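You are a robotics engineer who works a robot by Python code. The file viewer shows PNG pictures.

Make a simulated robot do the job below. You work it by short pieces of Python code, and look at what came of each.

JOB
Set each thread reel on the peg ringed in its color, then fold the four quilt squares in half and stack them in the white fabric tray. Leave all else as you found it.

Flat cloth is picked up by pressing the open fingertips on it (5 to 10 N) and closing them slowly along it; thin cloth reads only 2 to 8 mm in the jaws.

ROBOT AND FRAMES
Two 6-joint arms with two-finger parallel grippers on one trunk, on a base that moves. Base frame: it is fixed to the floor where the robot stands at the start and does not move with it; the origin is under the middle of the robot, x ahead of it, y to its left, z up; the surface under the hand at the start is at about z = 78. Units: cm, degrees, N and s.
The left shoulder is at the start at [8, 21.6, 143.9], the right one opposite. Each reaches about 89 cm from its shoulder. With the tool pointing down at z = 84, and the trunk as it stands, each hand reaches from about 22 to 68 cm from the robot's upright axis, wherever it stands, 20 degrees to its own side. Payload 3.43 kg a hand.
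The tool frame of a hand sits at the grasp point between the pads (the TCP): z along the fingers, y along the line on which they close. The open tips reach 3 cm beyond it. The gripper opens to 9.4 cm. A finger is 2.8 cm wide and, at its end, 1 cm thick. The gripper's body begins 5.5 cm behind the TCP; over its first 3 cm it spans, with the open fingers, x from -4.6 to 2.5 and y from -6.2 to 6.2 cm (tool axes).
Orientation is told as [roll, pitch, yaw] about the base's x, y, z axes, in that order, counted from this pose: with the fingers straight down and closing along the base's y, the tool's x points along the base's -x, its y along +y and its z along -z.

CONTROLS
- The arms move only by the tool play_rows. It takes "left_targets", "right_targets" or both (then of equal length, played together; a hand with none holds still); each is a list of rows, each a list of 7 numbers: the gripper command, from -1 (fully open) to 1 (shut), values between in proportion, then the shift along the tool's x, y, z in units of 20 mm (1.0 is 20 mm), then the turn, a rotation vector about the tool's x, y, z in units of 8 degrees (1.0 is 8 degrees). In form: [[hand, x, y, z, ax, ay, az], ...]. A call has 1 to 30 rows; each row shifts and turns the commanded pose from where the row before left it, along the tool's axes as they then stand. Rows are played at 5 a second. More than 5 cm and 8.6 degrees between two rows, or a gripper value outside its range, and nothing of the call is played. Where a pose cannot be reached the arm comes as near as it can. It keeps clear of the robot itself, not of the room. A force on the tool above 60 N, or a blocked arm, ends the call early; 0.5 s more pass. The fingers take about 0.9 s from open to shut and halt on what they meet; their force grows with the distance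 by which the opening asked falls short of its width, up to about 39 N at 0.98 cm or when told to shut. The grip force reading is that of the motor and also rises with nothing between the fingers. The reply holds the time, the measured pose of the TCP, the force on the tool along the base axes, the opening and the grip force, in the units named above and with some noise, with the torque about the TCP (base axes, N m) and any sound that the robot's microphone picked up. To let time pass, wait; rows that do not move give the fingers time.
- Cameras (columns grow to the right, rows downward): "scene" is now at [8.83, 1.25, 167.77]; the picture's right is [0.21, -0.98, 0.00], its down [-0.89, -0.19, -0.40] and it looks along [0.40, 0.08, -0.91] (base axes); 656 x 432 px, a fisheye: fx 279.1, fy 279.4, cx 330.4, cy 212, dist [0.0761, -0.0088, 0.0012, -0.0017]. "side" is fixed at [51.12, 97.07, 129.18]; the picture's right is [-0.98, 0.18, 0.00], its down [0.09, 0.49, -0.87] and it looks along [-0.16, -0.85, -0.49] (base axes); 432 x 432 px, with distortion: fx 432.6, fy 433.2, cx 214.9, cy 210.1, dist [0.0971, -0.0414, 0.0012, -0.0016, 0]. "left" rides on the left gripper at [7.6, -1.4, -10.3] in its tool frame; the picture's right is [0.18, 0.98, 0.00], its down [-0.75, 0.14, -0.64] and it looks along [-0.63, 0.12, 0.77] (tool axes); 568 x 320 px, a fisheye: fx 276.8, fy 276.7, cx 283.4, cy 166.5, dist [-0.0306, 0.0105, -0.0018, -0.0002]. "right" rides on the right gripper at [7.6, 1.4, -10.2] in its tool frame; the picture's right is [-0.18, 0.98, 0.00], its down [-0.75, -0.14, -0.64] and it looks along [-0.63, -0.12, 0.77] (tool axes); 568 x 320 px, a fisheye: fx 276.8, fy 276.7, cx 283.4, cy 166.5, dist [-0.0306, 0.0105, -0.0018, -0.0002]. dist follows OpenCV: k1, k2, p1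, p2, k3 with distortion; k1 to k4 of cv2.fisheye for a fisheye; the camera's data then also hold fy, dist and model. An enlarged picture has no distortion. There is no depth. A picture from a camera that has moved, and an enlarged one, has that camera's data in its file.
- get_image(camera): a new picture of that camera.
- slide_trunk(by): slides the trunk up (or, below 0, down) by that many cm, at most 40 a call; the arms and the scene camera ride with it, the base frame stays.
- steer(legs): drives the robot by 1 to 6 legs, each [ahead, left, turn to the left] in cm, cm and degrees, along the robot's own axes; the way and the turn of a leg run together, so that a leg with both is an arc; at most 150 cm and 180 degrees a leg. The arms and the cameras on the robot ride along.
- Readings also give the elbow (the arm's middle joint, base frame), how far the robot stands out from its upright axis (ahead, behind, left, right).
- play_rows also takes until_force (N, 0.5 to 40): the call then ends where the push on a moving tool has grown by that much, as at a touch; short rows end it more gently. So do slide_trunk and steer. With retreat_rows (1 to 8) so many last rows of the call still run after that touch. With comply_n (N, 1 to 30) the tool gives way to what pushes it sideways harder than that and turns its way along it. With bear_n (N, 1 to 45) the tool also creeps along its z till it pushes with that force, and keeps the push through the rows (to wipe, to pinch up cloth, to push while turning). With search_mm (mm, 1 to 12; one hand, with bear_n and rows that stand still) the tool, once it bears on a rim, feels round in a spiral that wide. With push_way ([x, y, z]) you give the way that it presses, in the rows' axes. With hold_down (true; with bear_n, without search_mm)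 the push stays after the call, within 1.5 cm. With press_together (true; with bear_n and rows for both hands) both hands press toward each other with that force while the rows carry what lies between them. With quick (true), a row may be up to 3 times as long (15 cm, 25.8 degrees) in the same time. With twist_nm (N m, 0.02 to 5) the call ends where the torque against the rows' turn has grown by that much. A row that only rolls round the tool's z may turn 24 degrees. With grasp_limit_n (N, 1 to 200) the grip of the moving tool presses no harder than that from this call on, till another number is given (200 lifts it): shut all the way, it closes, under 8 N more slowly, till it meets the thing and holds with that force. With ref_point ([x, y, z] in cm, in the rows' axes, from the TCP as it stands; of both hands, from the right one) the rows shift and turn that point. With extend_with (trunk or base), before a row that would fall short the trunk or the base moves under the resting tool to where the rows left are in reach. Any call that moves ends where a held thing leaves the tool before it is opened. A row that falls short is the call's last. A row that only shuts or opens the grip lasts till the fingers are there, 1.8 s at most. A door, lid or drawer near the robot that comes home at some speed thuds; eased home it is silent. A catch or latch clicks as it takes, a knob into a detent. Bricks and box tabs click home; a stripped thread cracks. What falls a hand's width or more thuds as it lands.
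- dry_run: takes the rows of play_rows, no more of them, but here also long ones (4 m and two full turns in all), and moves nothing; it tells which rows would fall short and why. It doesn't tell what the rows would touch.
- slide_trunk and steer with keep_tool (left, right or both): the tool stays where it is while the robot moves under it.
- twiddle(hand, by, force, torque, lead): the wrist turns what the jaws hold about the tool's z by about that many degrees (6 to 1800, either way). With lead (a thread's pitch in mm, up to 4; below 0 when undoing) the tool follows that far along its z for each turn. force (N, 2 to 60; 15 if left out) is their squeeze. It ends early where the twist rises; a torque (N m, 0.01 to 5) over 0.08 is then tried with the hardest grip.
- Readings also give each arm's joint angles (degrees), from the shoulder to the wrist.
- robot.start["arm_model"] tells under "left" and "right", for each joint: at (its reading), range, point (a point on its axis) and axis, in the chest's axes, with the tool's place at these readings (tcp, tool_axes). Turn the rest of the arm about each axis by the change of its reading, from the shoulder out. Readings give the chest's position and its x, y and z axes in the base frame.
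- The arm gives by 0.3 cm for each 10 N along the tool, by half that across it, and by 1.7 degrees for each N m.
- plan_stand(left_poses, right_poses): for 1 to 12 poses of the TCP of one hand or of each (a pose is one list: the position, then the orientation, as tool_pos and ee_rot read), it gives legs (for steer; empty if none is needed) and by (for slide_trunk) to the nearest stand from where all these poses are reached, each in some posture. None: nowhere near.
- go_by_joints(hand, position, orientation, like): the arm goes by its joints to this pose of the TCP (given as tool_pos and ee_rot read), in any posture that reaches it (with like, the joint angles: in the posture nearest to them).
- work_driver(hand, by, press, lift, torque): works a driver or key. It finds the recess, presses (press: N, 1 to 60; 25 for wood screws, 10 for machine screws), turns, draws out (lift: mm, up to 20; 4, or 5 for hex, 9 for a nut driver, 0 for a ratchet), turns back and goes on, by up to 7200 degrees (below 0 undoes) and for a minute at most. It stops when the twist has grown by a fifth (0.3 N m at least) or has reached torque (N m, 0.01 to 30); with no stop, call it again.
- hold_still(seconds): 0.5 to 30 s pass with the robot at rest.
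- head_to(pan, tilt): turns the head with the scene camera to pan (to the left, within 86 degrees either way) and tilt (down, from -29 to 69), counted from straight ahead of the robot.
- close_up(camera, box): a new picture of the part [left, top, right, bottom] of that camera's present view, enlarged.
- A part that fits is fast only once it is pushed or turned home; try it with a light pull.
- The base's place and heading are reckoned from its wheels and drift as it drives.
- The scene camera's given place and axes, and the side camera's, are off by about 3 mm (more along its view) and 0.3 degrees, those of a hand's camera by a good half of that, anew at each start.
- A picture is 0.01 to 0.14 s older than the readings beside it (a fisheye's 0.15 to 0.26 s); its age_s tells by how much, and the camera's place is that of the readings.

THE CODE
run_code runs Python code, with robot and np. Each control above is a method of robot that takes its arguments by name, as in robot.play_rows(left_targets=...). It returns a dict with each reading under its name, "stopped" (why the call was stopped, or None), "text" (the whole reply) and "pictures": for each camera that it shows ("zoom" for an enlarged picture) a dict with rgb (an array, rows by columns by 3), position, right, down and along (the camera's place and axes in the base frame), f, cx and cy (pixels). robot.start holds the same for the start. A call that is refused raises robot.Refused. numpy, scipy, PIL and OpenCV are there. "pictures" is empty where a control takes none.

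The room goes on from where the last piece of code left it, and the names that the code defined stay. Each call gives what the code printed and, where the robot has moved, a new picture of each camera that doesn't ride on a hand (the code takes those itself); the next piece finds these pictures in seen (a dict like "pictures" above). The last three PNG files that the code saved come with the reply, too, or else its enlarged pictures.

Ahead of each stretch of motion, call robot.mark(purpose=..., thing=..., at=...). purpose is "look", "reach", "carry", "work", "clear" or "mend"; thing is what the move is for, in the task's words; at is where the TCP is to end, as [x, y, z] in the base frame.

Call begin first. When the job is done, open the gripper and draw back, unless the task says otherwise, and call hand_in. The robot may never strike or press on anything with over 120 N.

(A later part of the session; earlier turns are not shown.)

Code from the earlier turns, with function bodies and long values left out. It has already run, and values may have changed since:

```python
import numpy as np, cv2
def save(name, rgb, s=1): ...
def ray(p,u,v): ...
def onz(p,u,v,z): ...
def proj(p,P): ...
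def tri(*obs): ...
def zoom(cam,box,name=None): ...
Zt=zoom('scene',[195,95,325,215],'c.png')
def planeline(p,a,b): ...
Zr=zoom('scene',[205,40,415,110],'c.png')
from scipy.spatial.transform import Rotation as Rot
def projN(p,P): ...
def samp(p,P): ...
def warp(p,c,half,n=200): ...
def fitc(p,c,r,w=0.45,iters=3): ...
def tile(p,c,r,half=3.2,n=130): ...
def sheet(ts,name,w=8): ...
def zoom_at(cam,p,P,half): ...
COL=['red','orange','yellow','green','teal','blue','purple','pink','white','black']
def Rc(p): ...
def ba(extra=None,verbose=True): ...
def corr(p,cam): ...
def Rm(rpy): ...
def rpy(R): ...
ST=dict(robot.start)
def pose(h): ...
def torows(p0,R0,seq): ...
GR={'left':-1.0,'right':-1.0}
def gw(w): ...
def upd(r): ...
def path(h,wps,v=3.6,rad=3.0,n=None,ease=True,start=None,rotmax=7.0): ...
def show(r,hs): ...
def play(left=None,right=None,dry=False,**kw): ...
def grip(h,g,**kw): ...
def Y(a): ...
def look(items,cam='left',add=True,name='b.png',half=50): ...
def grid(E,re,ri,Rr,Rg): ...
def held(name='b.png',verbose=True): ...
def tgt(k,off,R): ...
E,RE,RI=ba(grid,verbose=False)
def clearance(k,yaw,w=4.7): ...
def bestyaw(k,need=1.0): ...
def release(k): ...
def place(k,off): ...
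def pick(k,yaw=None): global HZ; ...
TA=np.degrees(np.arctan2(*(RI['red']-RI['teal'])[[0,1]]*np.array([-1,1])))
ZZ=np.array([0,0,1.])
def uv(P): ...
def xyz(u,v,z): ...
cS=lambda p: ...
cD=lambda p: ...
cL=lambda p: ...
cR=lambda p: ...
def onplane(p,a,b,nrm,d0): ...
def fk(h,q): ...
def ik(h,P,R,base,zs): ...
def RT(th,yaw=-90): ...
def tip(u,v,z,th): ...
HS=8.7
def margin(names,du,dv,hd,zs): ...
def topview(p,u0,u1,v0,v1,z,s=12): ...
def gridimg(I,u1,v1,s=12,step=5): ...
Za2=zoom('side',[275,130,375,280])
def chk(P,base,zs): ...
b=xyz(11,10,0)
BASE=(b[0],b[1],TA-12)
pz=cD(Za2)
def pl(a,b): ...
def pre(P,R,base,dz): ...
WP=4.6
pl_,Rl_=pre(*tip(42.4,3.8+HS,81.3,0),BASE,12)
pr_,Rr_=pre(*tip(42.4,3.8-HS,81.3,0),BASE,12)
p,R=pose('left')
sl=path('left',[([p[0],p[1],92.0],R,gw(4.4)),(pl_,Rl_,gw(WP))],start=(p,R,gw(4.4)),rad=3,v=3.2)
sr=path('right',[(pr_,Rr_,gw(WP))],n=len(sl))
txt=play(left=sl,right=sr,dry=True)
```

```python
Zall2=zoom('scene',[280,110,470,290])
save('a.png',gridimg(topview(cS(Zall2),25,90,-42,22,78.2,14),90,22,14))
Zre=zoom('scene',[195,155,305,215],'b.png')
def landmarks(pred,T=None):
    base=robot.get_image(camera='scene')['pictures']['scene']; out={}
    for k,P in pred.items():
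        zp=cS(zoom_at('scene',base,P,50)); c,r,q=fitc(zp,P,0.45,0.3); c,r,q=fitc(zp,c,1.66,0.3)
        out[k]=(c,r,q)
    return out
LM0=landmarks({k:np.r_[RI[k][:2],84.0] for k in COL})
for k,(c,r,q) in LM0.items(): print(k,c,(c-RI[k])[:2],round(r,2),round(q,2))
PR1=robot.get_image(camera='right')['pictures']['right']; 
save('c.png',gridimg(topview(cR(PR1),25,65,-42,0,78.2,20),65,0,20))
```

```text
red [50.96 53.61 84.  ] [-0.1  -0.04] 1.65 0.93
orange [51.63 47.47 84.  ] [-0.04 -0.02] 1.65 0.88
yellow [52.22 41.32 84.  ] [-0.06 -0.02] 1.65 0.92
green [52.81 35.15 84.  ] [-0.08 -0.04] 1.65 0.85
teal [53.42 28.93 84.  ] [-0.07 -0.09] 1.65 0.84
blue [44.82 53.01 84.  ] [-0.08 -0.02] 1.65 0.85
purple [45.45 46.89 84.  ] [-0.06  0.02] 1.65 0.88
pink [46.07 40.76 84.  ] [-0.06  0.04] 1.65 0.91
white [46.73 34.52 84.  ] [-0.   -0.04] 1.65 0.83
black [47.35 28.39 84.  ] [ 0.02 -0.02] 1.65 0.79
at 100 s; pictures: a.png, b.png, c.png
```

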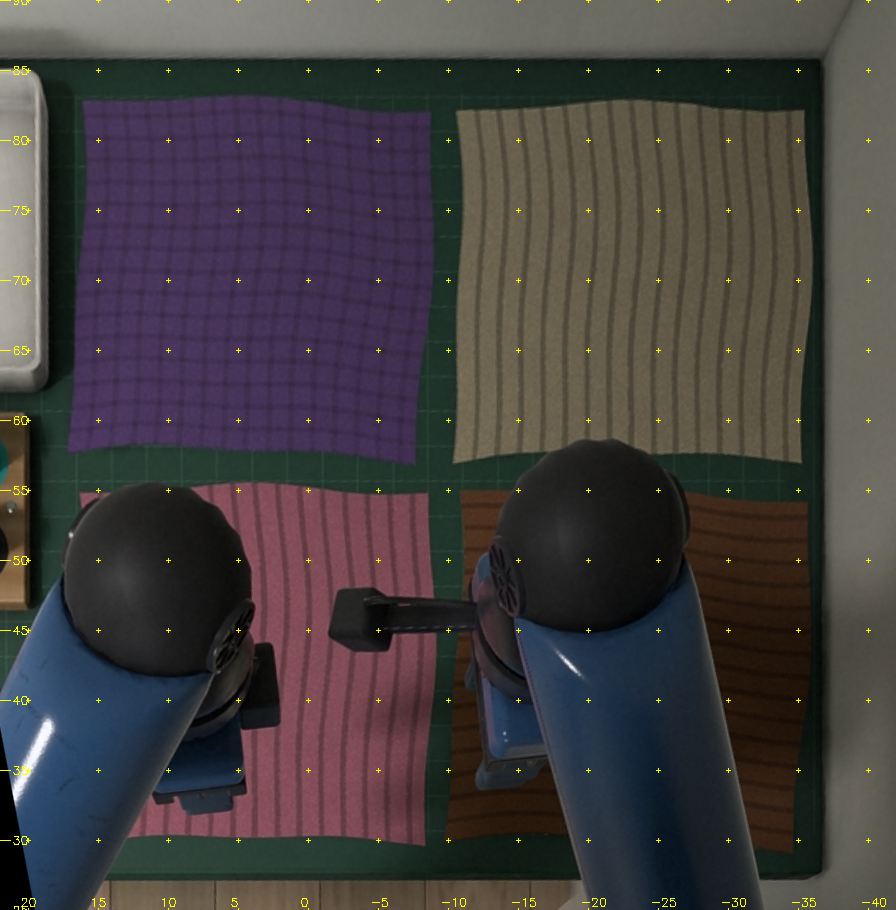

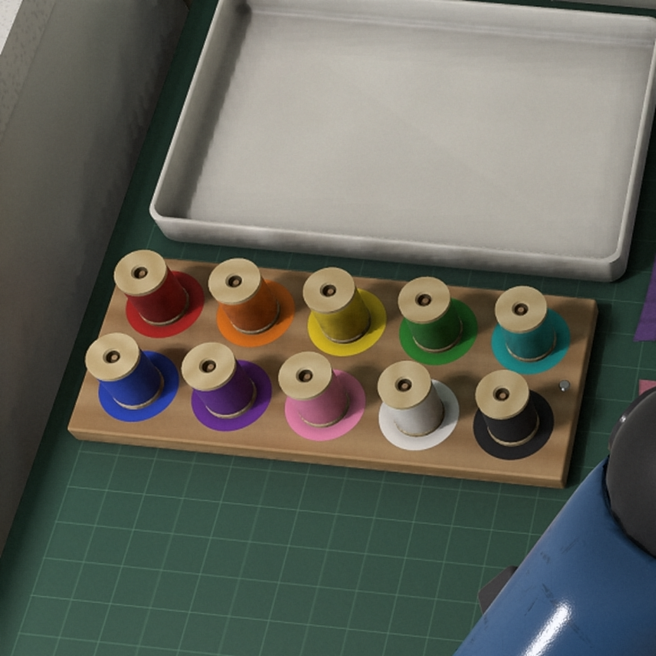

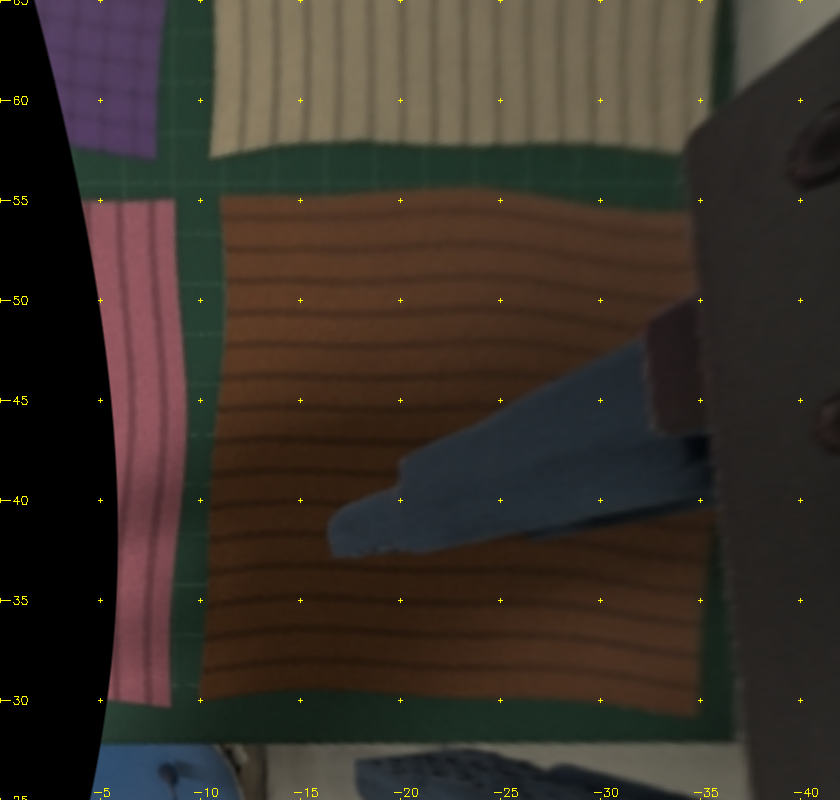

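```python
robot.mark(purpose='reach',thing='pink quilt square',at=list(map(float,tip(42.4,3.8+HS,81.3,0)[0])))
r=upd(robot.steer(legs=[[9.35,11.4,-6.3]])); show(r,['left','right']); print(r['robot x, y, heading'])
assert not r['stopped']
r=upd(robot.slide_trunk(by=-12)); show(r,['left','right']); print(r['chest position'],r['left_joint angles'],r['right_joint angles'])
print(uv(pose('left')[0]),uv(pose('right')[0]))
Zre=zoom('scene',[150,100,450,330],'b.png')
save('a.png',gridimg(topview(cS(Zre),25,90,-42,56,78.2,10),90,56,10))
```

```text
t=102.2 stop=None | l p=[41.26 16.68 96.41] rpy=[ -0.3  -0.3 -84.1] F=[ 0.2 -0.4 -1.3] w=4.42 gf=0.0 | r p=[42.74 -0.67 96.32] rpy=[  0.1   0.1 -84.6] F=[-0.1  2.2  1.1] w=4.50 gf=0.0
[9.94, 11.1, -6.4]
t=104.2 stop=None | l p=[41.2  16.59 84.49] rpy=[ -0.2  -0.3 -84.1] F=[-1.1 -1.3 -1.5] w=4.42 gf=0.0 | r p=[42.66 -0.75 84.42] rpy=[  0.1   0.2 -84.6] F=[-0.1  1.1  3.9] w=4.50 gf=0.0
[9.97, 10.92, 131.91] [-28.8, -13.7, 0.0, 127.0, 0.4, -113.3, -48.8] [-27.7, -8.1, 0.0, 121.9, 0.2, -113.6, 106.0]
[42.63 12.46 84.49] [42.38 -4.94 84.42]
at 104 s; pictures: scene, side, b.png, a.png
```

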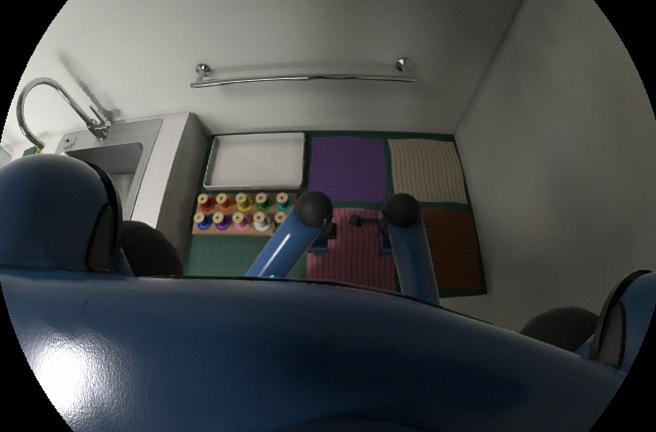

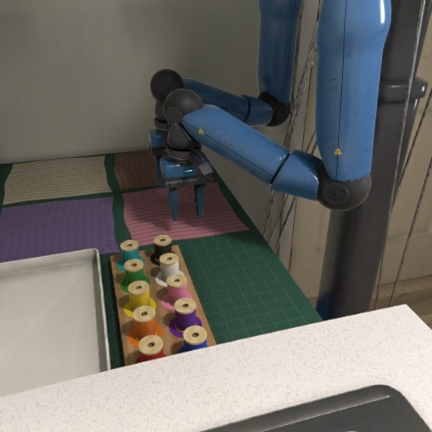

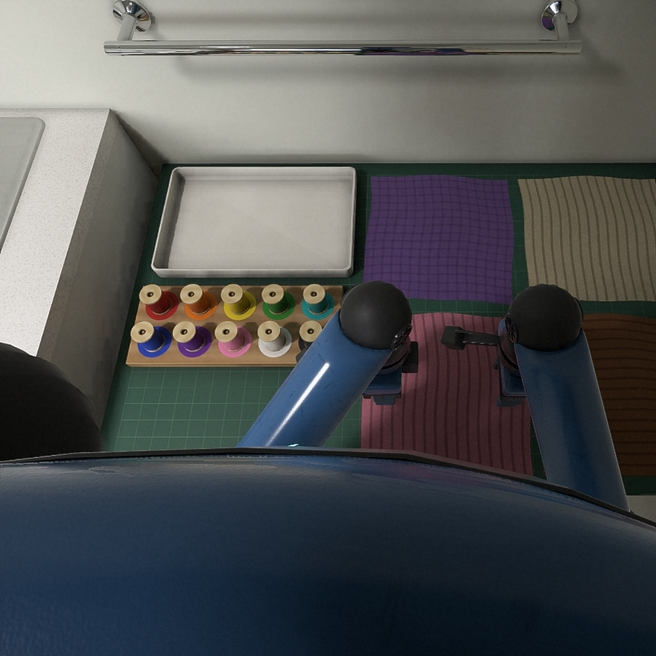

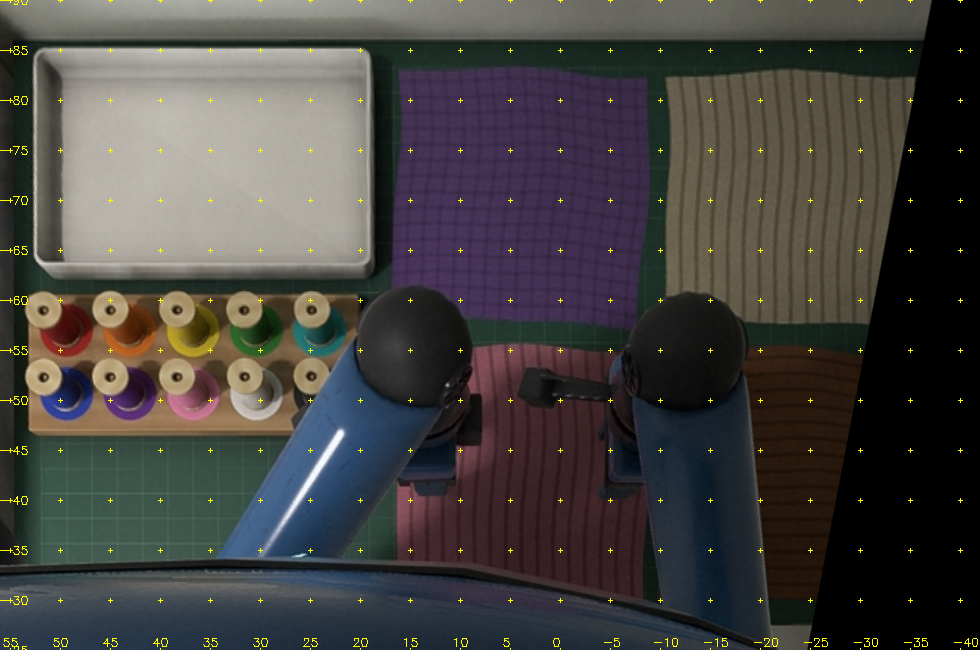

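```python
LM1=landmarks({k:LM0[k][0] for k in COL if k!='black'})
D=np.array([uv(LM1[k][0]-LM0[k][0]) for k in LM1]); print(D[:,:2].T,[round(LM1[k][1],2) for k in LM1])
print('rail',uv(tri((cS(Zr),54,352),(cS(Zre),105,48))[0]),uv(tri((cS(Zr),589,392),(cS(Zre),581,47))[0]))
dU=float(np.median(D[:,0])); print('dU',dU)
def two(wl,wr,**kw):
    a=path('left',wl,**kw); b=path('right',wr,**kw); n=max(len(a),len(b))
    return dict(left=path('left',wl,n=n,**kw),right=path('right',wr,n=n,**kw))
def both(W,vs,**kw):
    "W: list of (u, dv, tip z, lean, grip); vs: ((uL,vL),(uR,vR)) offsets"
    return two(*[[(*tip(u+o[0],v+o[1],z,th),g) for u,v,z,th,g in W] for o in vs],**kw)
OFF=((0,HS),(0,-HS))
robot.mark(purpose='reach',thing='pink quilt square',at=list(map(float,tip(42.5,3.8+HS,78.2,0)[0])))
r=play(**both([(42.5+dU,3.8,78.7,0,gw(WP))],OFF,v=2))
r=upd(robot.play_rows(left_targets=[[gw(WP),0,0,0,0,0,0]]*3,right_targets=[[gw(WP),0,0,0,0,0,0]]*3,bear_n=7)); show(r,['left','right']); print(r['text'][:300])
save('a.png',robot.get_image(camera='left')['pictures']['left']['rgb'],2)
save('b.png',robot.get_image(camera='right')['pictures']['right']['rgb'],2)
```

```text
[[0.09 0.06 0.08 0.1  0.09 0.07 0.04 0.03 0.04]
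 [0.14 0.1  0.11 0.11 0.09 0.12 0.08 0.06 0.06]] [np.float64(1.65), np.float64(1.65), np.float64(1.65), np.float64(1.65), np.float64(1.65), np.float64(1.65), np.float64(1.65), np.float64(1.65), np.float64(1.65)]
rail [ 74.95  45.23 111.29] [ 78.31 -12.46 108.66]
dU 0.06522147640893405
t=105.2 stop=None | l p=[41.09 16.64 81.63] rpy=[ -0.3  -0.2 -84.1] F=[-0.8 -0.1  0.2] w=4.42 gf=0.0 | r p=[42.81 -0.72 81.66] rpy=[  0.1   0.2 -84.6] F=[1.7 0.5 3.4] w=4.50 gf=0.1
t=106.1 stop=None | l p=[41.14 16.6  81.13] rpy=[ -0.2  -0.3 -84.1] F=[-1.7  0.   5.1] w=4.42 gf=0.0 | r p=[42.82 -0.72 81.42] rpy=[  0.1   0.2 -84.6] F=[ 1.7 -0.3  3.9] w=4.50 gf=0.1
time_s: 106.1
left_tool_pos: [41.14, 16.6, 81.13]
left_ee_rot: [-0.2, -0.3, -84.1]
left_contact_force: [-1.7, 0.0, 5.1]
left_mean force: [-0.98, -0.14, 0.98]
left_ft_torque: [0.21, -0.14, -0.02]
left_grip_width: 4.42
left_finger_force: 0.0
left_joint angles: [-28.9, -15.1, 0.0, 122.0, 0.3, -106.8, -
at 106 s; pictures: scene, side, a.png, b.png
```

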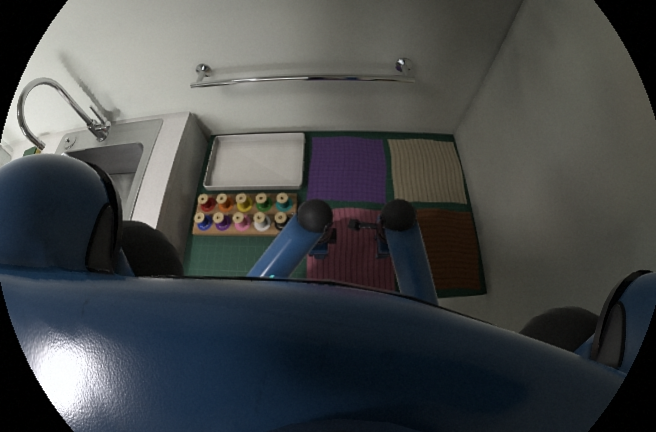

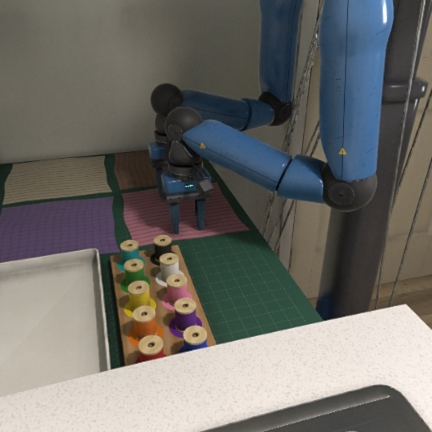

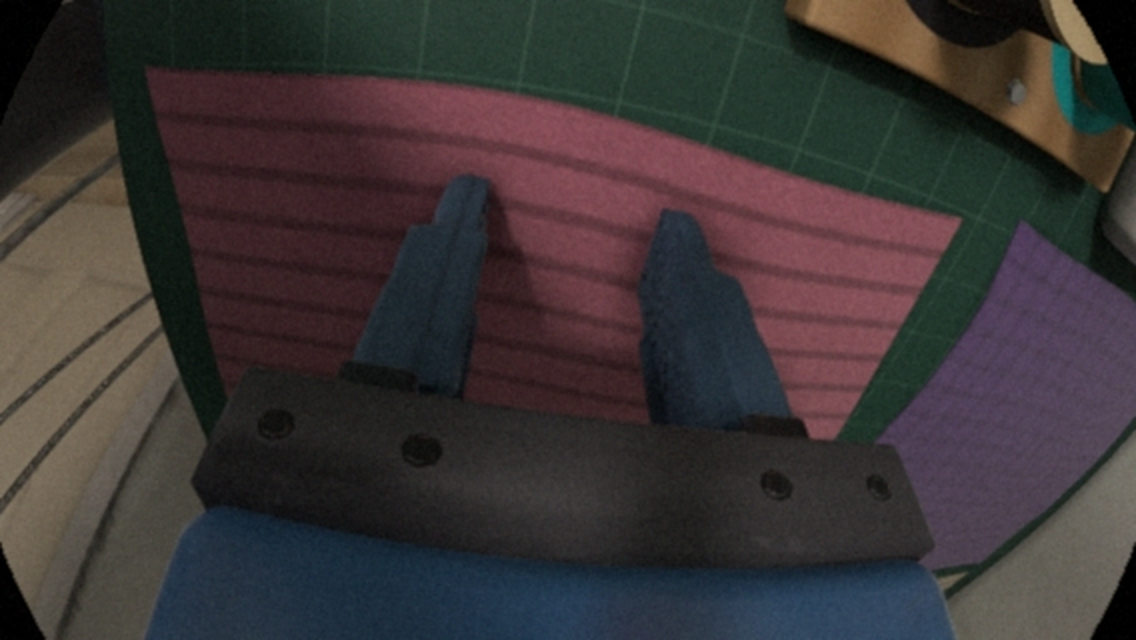

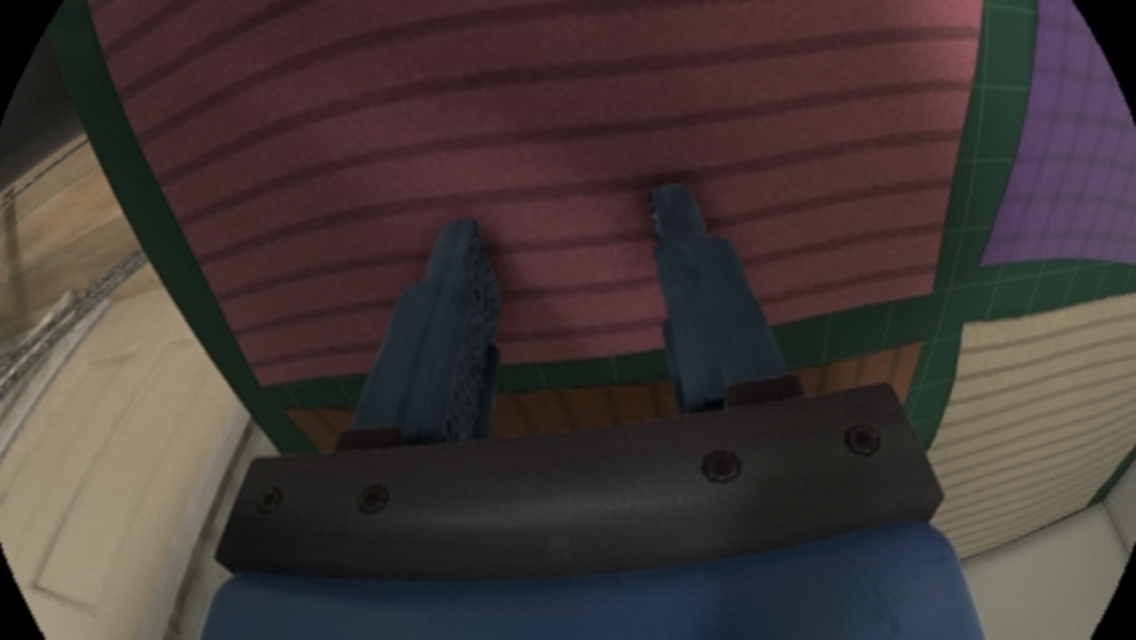

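```python
robot.mark(purpose='work',thing='pink quilt square',at=list(map(float,tip(42.5,3.8+HS,78.1,0)[0])))
def still(gs,**kw):
    rows=[[float(g),0,0,0,0,0,0] for g in gs]
    r=upd(robot.play_rows(left_targets=rows,right_targets=rows,**kw)); GR['left']=GR['right']=gs[-1]; show(r,['left','right']); return r
r=still([gw(WP)]*4,bear_n=9)
assert r['left_contact_force'][2]>5 and r['right_contact_force'][2]>6.5
r=still([gw(w) for w in np.linspace(4.0,0,9)]+[1.0]*2,bear_n=9,grasp_limit_n=200)
def handpics():
    global PLh,PRh
    PLh=robot.get_image(camera='left')['pictures']['left']; PRh=robot.get_image(camera='right')['pictures']['right']
    save('a.png',np.vstack([PLh['rgb'],PRh['rgb']]),1.7)
handpics(); Zs=zoom('side',[110,140,270,300],'b.png')
```

```text
t=107.2 stop=None | l p=[41.14 16.6  81.12] rpy=[ -0.1  -0.3 -84.1] F=[-1.7 -1.2  9. ] w=4.42 gf=0.1 | r p=[42.77 -0.73 81.13] rpy=[  0.1   0.1 -84.6] F=[ 3.5 -1.1  5.9] w=4.50 gf=0.0
Traceback (most recent call last):
  File "code27", line 7, in <module>
    assert r['left_contact_force'][2]>5 and r['right_contact_force'][2]>6.5
           ^^^^^^^^^^^^^^^^^^^^^^^^^^^^^^^^^^^^^^^^^^^^^^^^^^^^^^^^^^^^^^^^
AssertionError
at 107 s; pictures: scene, side
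```

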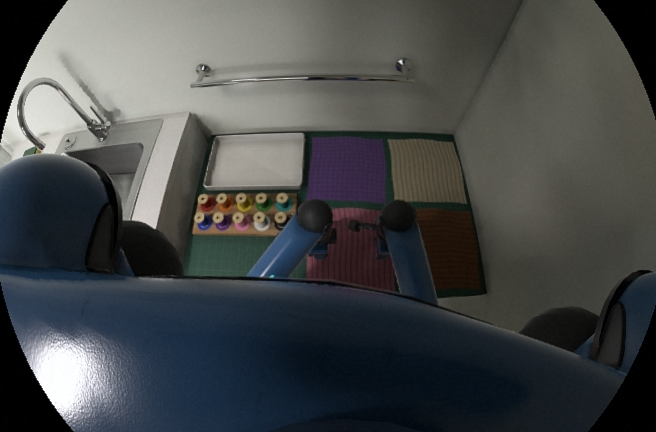

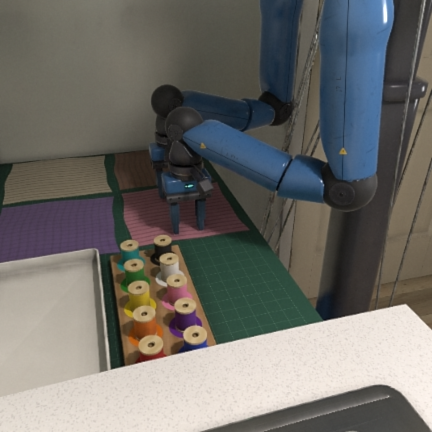

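```python
r=still([gw(WP)]*4+[gw(w) for w in np.linspace(4.0,0,9)]+[1.0]*2,bear_n=9,grasp_limit_n=200)
def handpics():
    global PLh,PRh
    PLh=robot.get_image(camera='left')['pictures']['left']; PRh=robot.get_image(camera='right')['pictures']['right']
    save('a.png',np.vstack([PLh['rgb'],PRh['rgb']]),1.7)
handpics(); Zs=zoom('side',[110,140,270,300],'b.png')
```

```text
t=116.1 stop=None | l p=[41.04 16.57 81.11] rpy=[  0.2   0.2 -84.4] F=[-0.5  0.6  8.8] w=0.21 gf=20.6 | r p=[42.76 -0.67 81.11] rpy=[ -0.1  -0.2 -84.6] F=[ 0.7 -0.1 10. ] w=0.21 gf=15.2
at 116 s; pictures: scene, side, a.png, b.png
```

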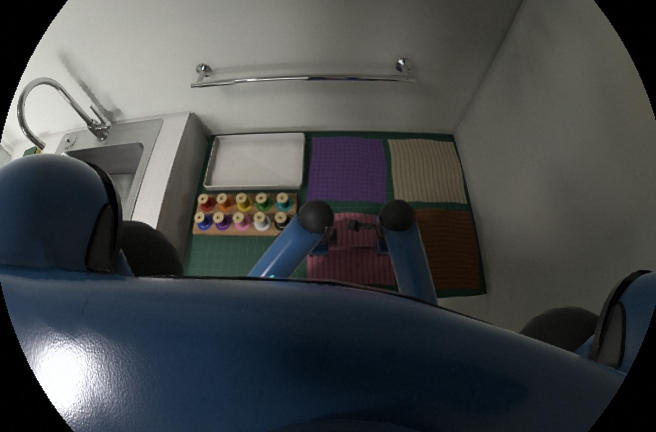

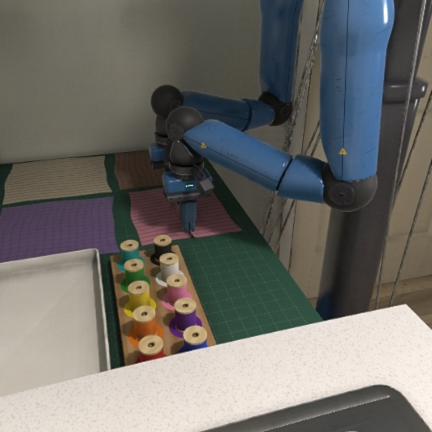

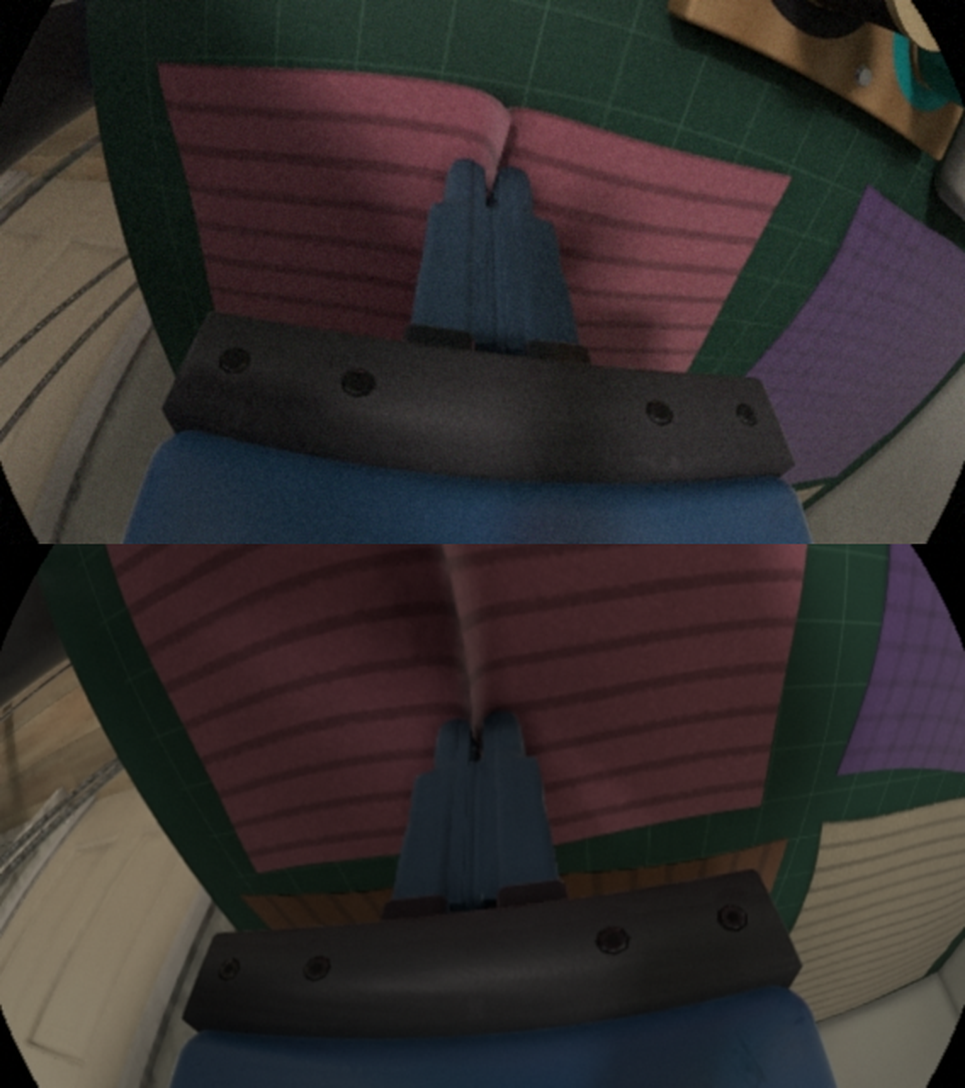

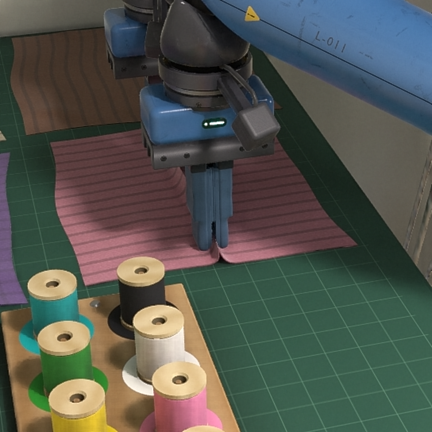

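```python
for nm,p,a,b in[('L near',cL(PLh),158,65),('L far',cL(PLh),791,177),('R near',cR(PRh),255,871-544),('R far',cR(PRh),761,805-544)]:
    print(nm,uv(onz(p,a/1.7,b/1.7,78.2)))
print(uv(pose('left')[0]),uv(pose('right')[0]))
W=[(42.8,3.8,82,3,1.0),(48,3.8,90,22,1.0),(55,3.8,93,28,1.0)]
m=both(W,OFF,v=1.8,rotmax=4)
t=play(**m,dry=True); print(t)
if t.strip()=='every row is in reach':
    robot.mark(purpose='work',thing='pink quilt square',at=list(map(float,m['left'][-1][0])))
    play(**m)
    handpics(); Zs=zoom('side',[50,110,230,290],'b.png')
```

```text
L near [31.18 16.17 78.2 ]
L far [53.31 16.02 78.2 ]
R near [31.65 -8.52 78.2 ]
R far [53.19 -8.86 78.2 ]
[42.47 12.46 81.11] [42.49 -4.87 81.11]
every row is in reach
t=119.0 stop=None | l p=[52.26 17.8  95.36] rpy=[ 27.4  -0.3 -84.5] F=[-1.  -1.5  1.8] w=0.21 gf=20.4 | r p=[53.87  0.39 95.4 ] rpy=[ 28.1   0.2 -84.2] F=[ 0.6  1.9 -1. ] w=0.21 gf=14.8
at 120 s; pictures: scene, side, a.png, b.png
```

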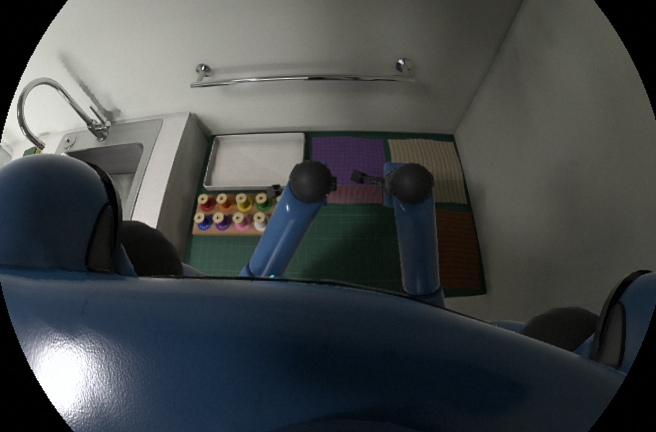

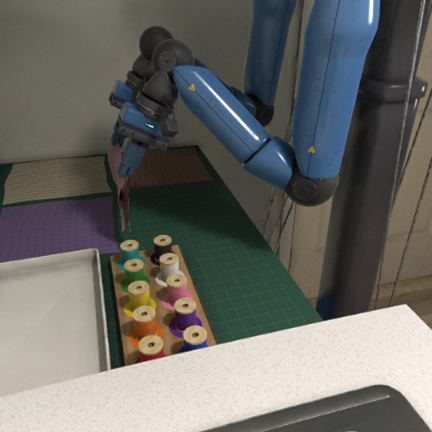

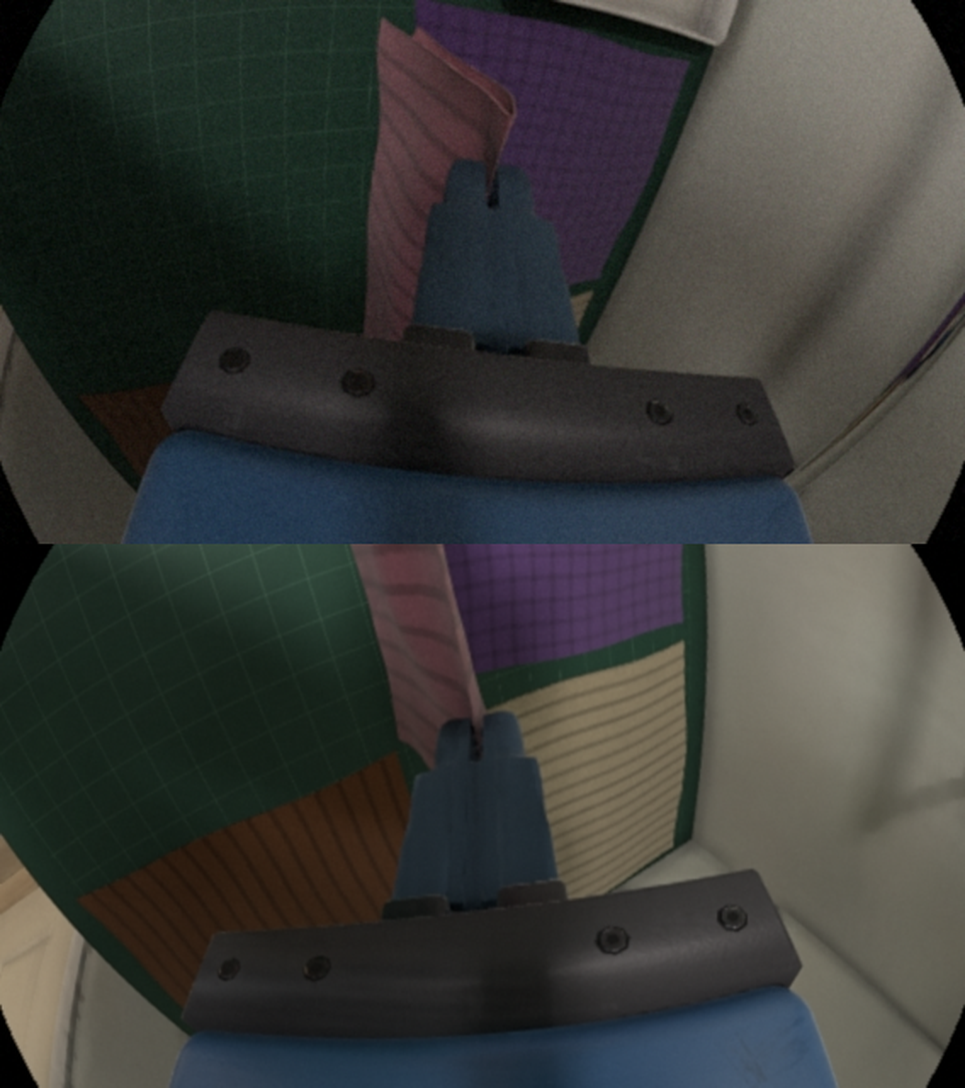

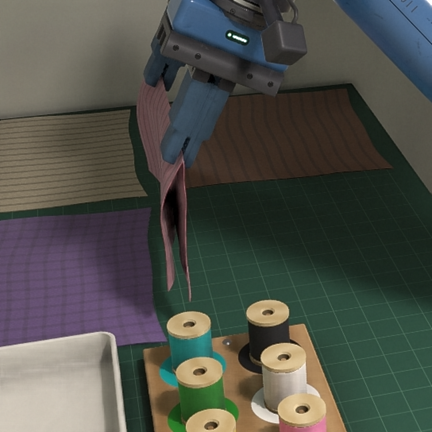

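```python
print(ST['time_s'],uv(pose('left')[0]+3*pose('left')[1][:,2]))
for a,b in[((382,17),(190,301)),((417,27),(169,292))]:
    P,e=tri((cL(PLh),a[0]/1.7,a[1]/1.7),(cD(Zs),*b)); print(uv(P),e)
o,n=planeline(cS(Zre),(105,48),(581,47))
for a,b in[(810,465),(900,378),(955,312)]:
    print('rail',uv(onplane(cL(PLh),a/1.7,b/1.7,n,o@n)))
print('tray floor edge',uv(tri((cS(Zt),232,224),(cS(Zre),186,183))[0]))
save('c.png',PLh['rgb'],2)
```

```text
119.0 [55.14 12.56 92.7 ]
[55.03 16.21 81.14] [0.25, 0.25]
[56.61 15.89 82.08] [0.29, 0.29]
rail [ 80.07  -3.26 107.23]
rail [ 80.07   7.24 107.22]
rail [ 80.03  13.24 107.25]
tray floor edge [69.57 41.59 93.35]
at 120 s; pictures: c.png
```

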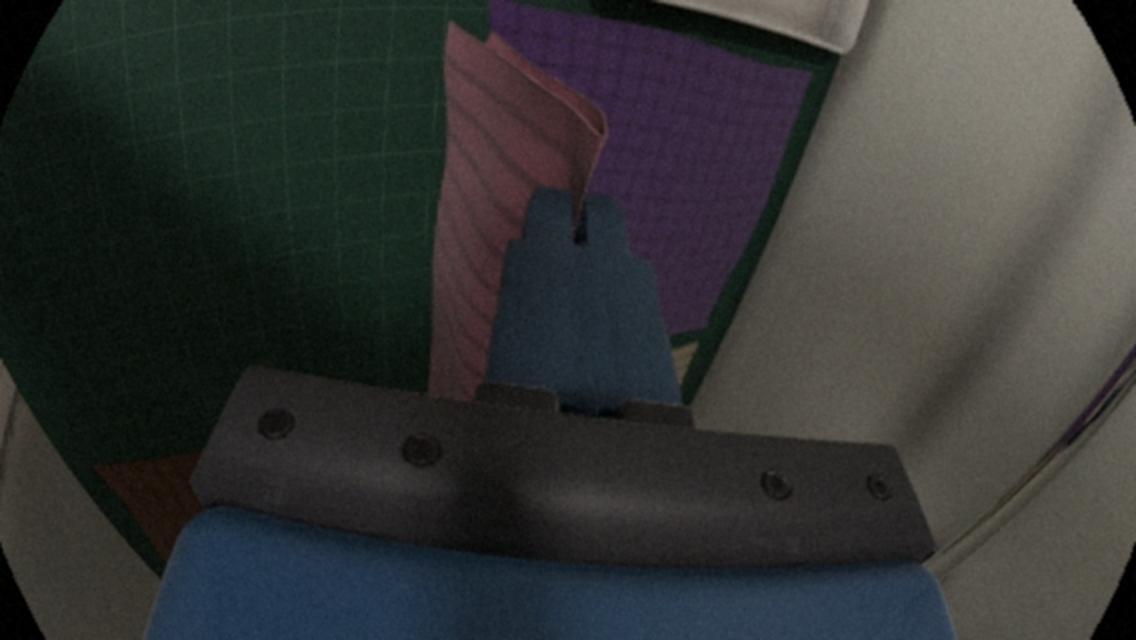

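```python
VT=34.2
W=[(66,6,94.2,32,1.0),(73,22,94.2,38,1.0),(76,VT,94.0,41,1.0),(79.0,VT,91.3,42,1.0)]
m=both(W,OFF,v=2.6,rad=6)
LAY=lambda dz:[(76.5,VT,88.8+dz,39,1.0),(72.3,VT,85.3+dz,32,1.0),(68.7,VT,82.0+dz,26,1.0),(66.6,VT,79.6+dz,22,1.0)]
t=play(**m,dry=True); print(t)
ex={h:m[h]+[(*tip(u,v+s*HS,z,th),g) for u,v,z,th,g in LAY(0)] for h,s in(('left',1),('right',-1))}
t2=play(**ex,dry=True); print(len(m['left']),t2)
if t.strip()==t2.strip()=='every row is in reach':
    robot.mark(purpose='carry',thing='pink quilt square',at=list(map(float,m['left'][-1][0])))
    play(**m)
    handpics(); Zs=zoom('side',[0,150,200,380],'b.png')
```

```text
every row is in reach
18 every row is in reach
t=124.9 stop=None | l p=[72.28 50.32 93.65] rpy=[ 42.4   0.  -84.3] F=[-1.3 -2.3  1.1] w=0.21 gf=20.3 | r p=[74.09 32.99 93.52] rpy=[ 42.1  -0.1 -84.3] F=[0.1 1.  0.8] w=0.21 gf=15.0
at 126 s; pictures: scene, side, a.png, b.png
```

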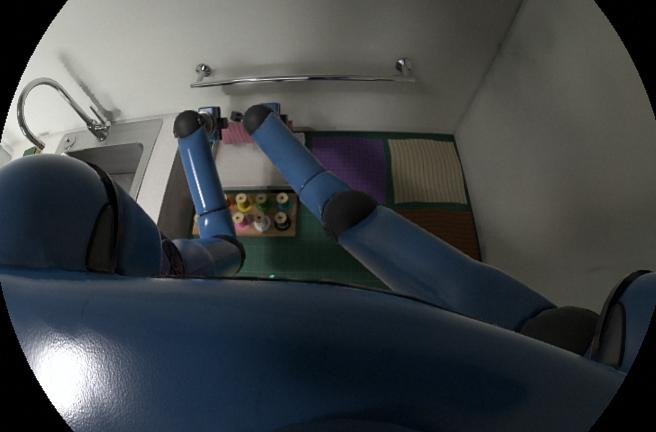

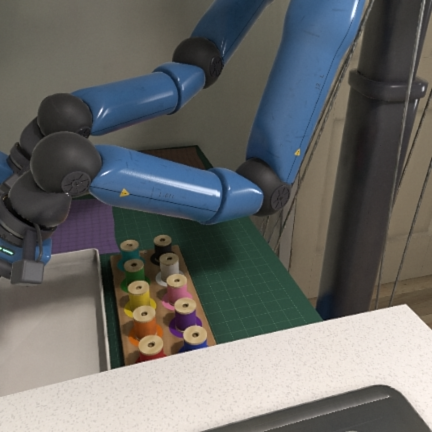

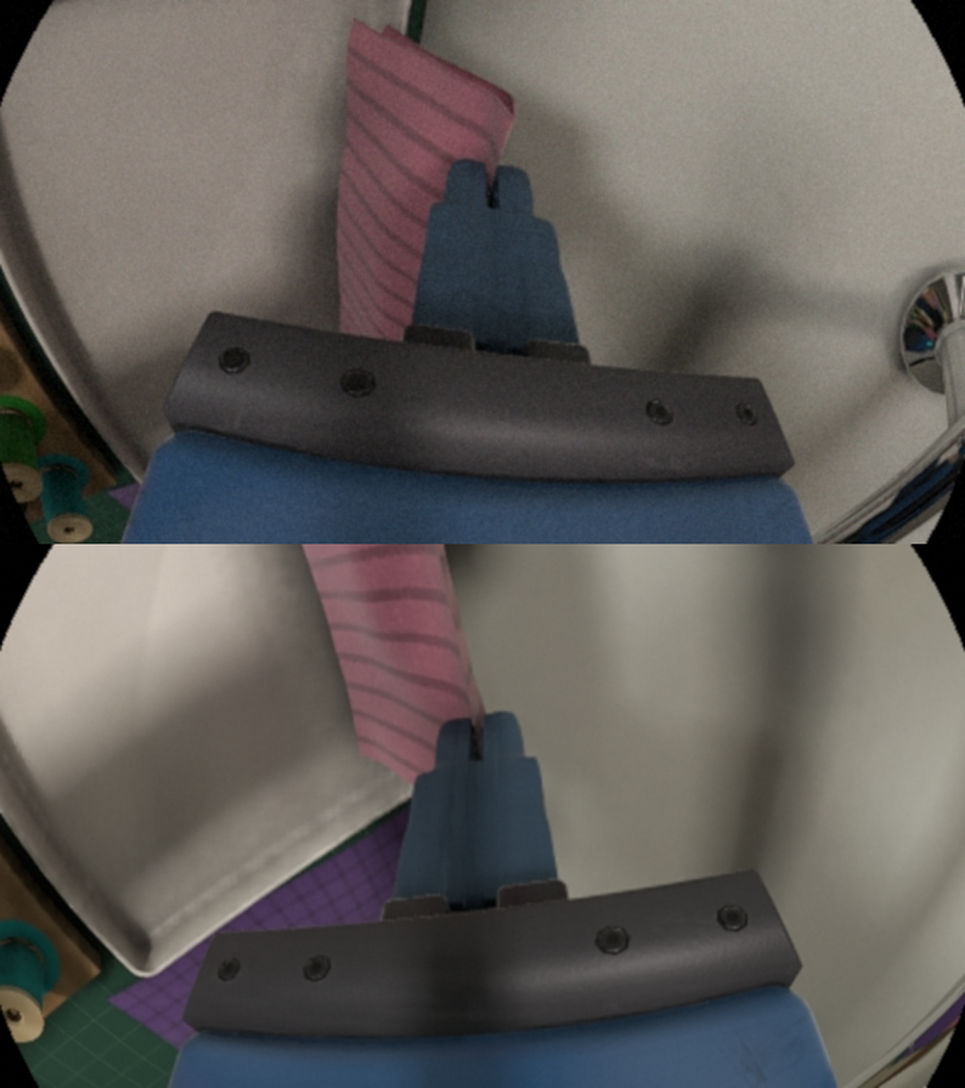

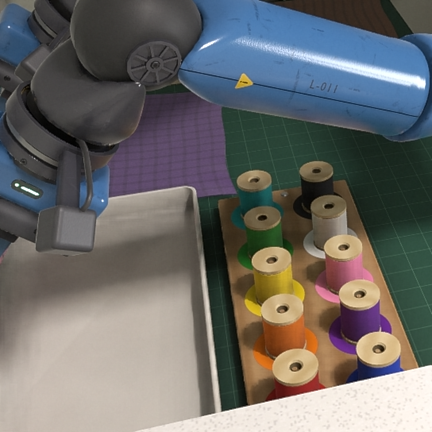

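```python
m=both(LAY(0),OFF,v=1.3,rad=2,rotmax=3); print(len(m['left']))
robot.mark(purpose='carry',thing='pink quilt square',at=list(map(float,m['left'][-1][0])))
play(**m)
handpics(); Zs=zoom('side',[0,200,180,400],'b.png')
```

```text
14
t=129.5 stop=None | l p=[60.88 49.11 82.34] rpy=[ 21.9   0.2 -84.3] F=[ 0.9 -0.1  0.4] w=0.21 gf=20.5 | r p=[62.59 31.81 82.42] rpy=[ 21.8   0.3 -84.4] F=[3.2 0.1 1. ] w=0.21 gf=14.7
at 130 s; pictures: scene, side, a.png, b.png
```

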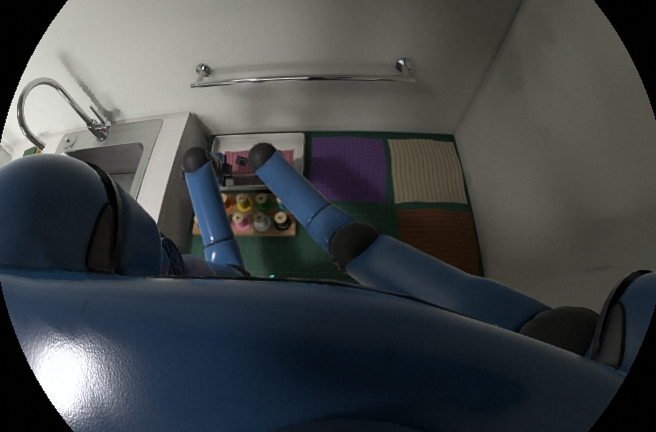

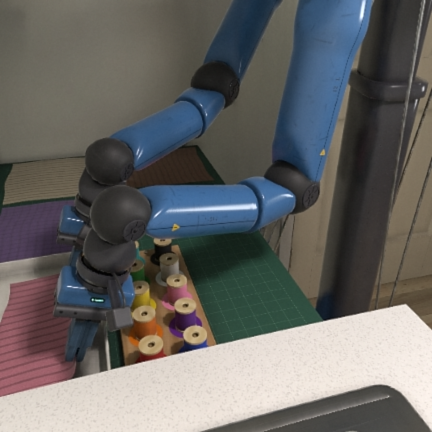

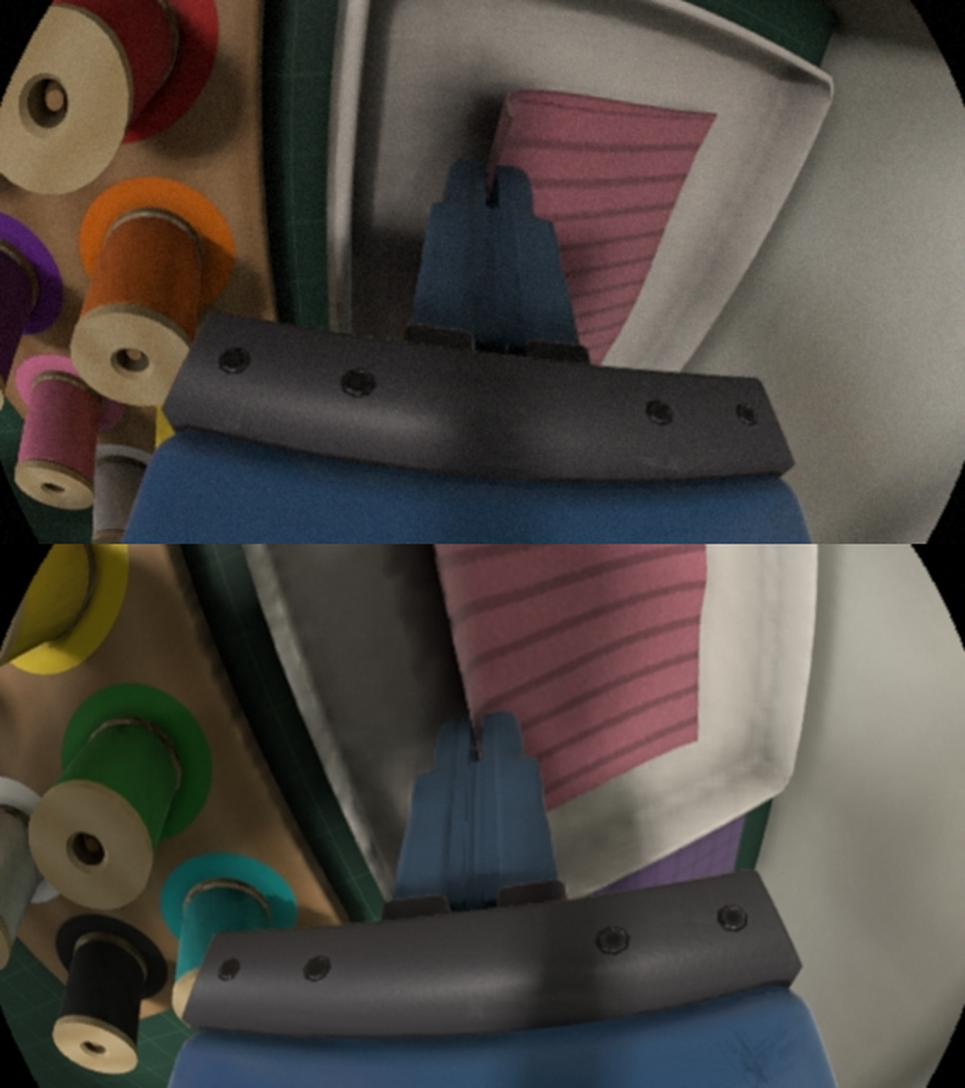

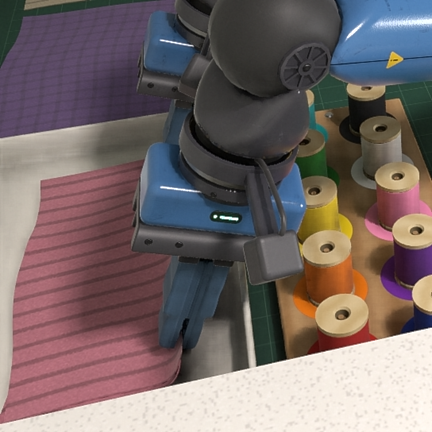

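```python
def release_cloth(name):
    robot.mark(purpose='clear',thing=name+' quilt square',at=list(map(float,pose('left')[0]+np.array([-1.5,0,7]))))
    return still([gw(2.2)]*2)
def tipnow(h): p,R=pose(h); return uv(p+3*R[:,2])
def goto_cloth(L,R_,via):
    "from the tray to 0.7 cm over the pinch points"
    out=[]
    for h,T,s in(('left',L,1),('right',R_,-1)):
        u,v,z=tipnow(h)
        w=[(*tip(u-1.4,v,z+2.2,21),gw(2.2)),(*tip(u-1.8,v-1,89,20),gw(2.6))]
        w+=[(*tip(a,b+s*8.7,c,th),gw(WP)) for a,b,c,th in via]
        w+=[(*tip(T[0],T[1],82.0,0),gw(WP)),(*tip(T[0],T[1],80.0,0),gw(WP))]
        out.append(w)
    return two(*out,v=3.6,rad=3)
BL,BR=(42.45,-13.3),(41.85,-30.3)
release_cloth('pink')
m=goto_cloth(BL,BR,[(58,4,88,16),(45,-19,85,6)]); print(len(m['left']))
t=play(**m,dry=True); print(t)
if t.strip()=='every row is in reach':
    robot.mark(purpose='reach',thing='brown quilt square',at=list(map(float,m['left'][-1][0])))
    play(**m); handpics()
    Ztr=zoom('scene',[195,115,315,205],'b.png'); save('c.png',gridimg(topview(cS(Ztr),58,88,15,55,78.7,20),88,55,20))
```

```text
t=130.7 stop=None | l p=[60.92 49.13 82.38] rpy=[ 21.9   0.2 -84.3] F=[0.4 0.8 0.4] w=2.21 gf=0.0 | r p=[62.61 31.72 82.38] rpy=[ 21.8   0.3 -84.4] F=[2.4 0.  1.2] w=2.21 gf=0.0
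21
every row is in reach
t=135.5 stop=None | l p=[43.62 -9.06 83.08] rpy=[  0.   -0.1 -84.2] F=[ 0.7 -0.9  0.8] w=4.60 gf=0.0 | r p=[ 44.61 -26.    83.15] rpy=[  0.1  -0.2 -84.3] F=[ 2.3  0.9 -0.1] w=4.50 gf=0.1
at 136 s; pictures: scene, side, a.png, b.png, c.png
```

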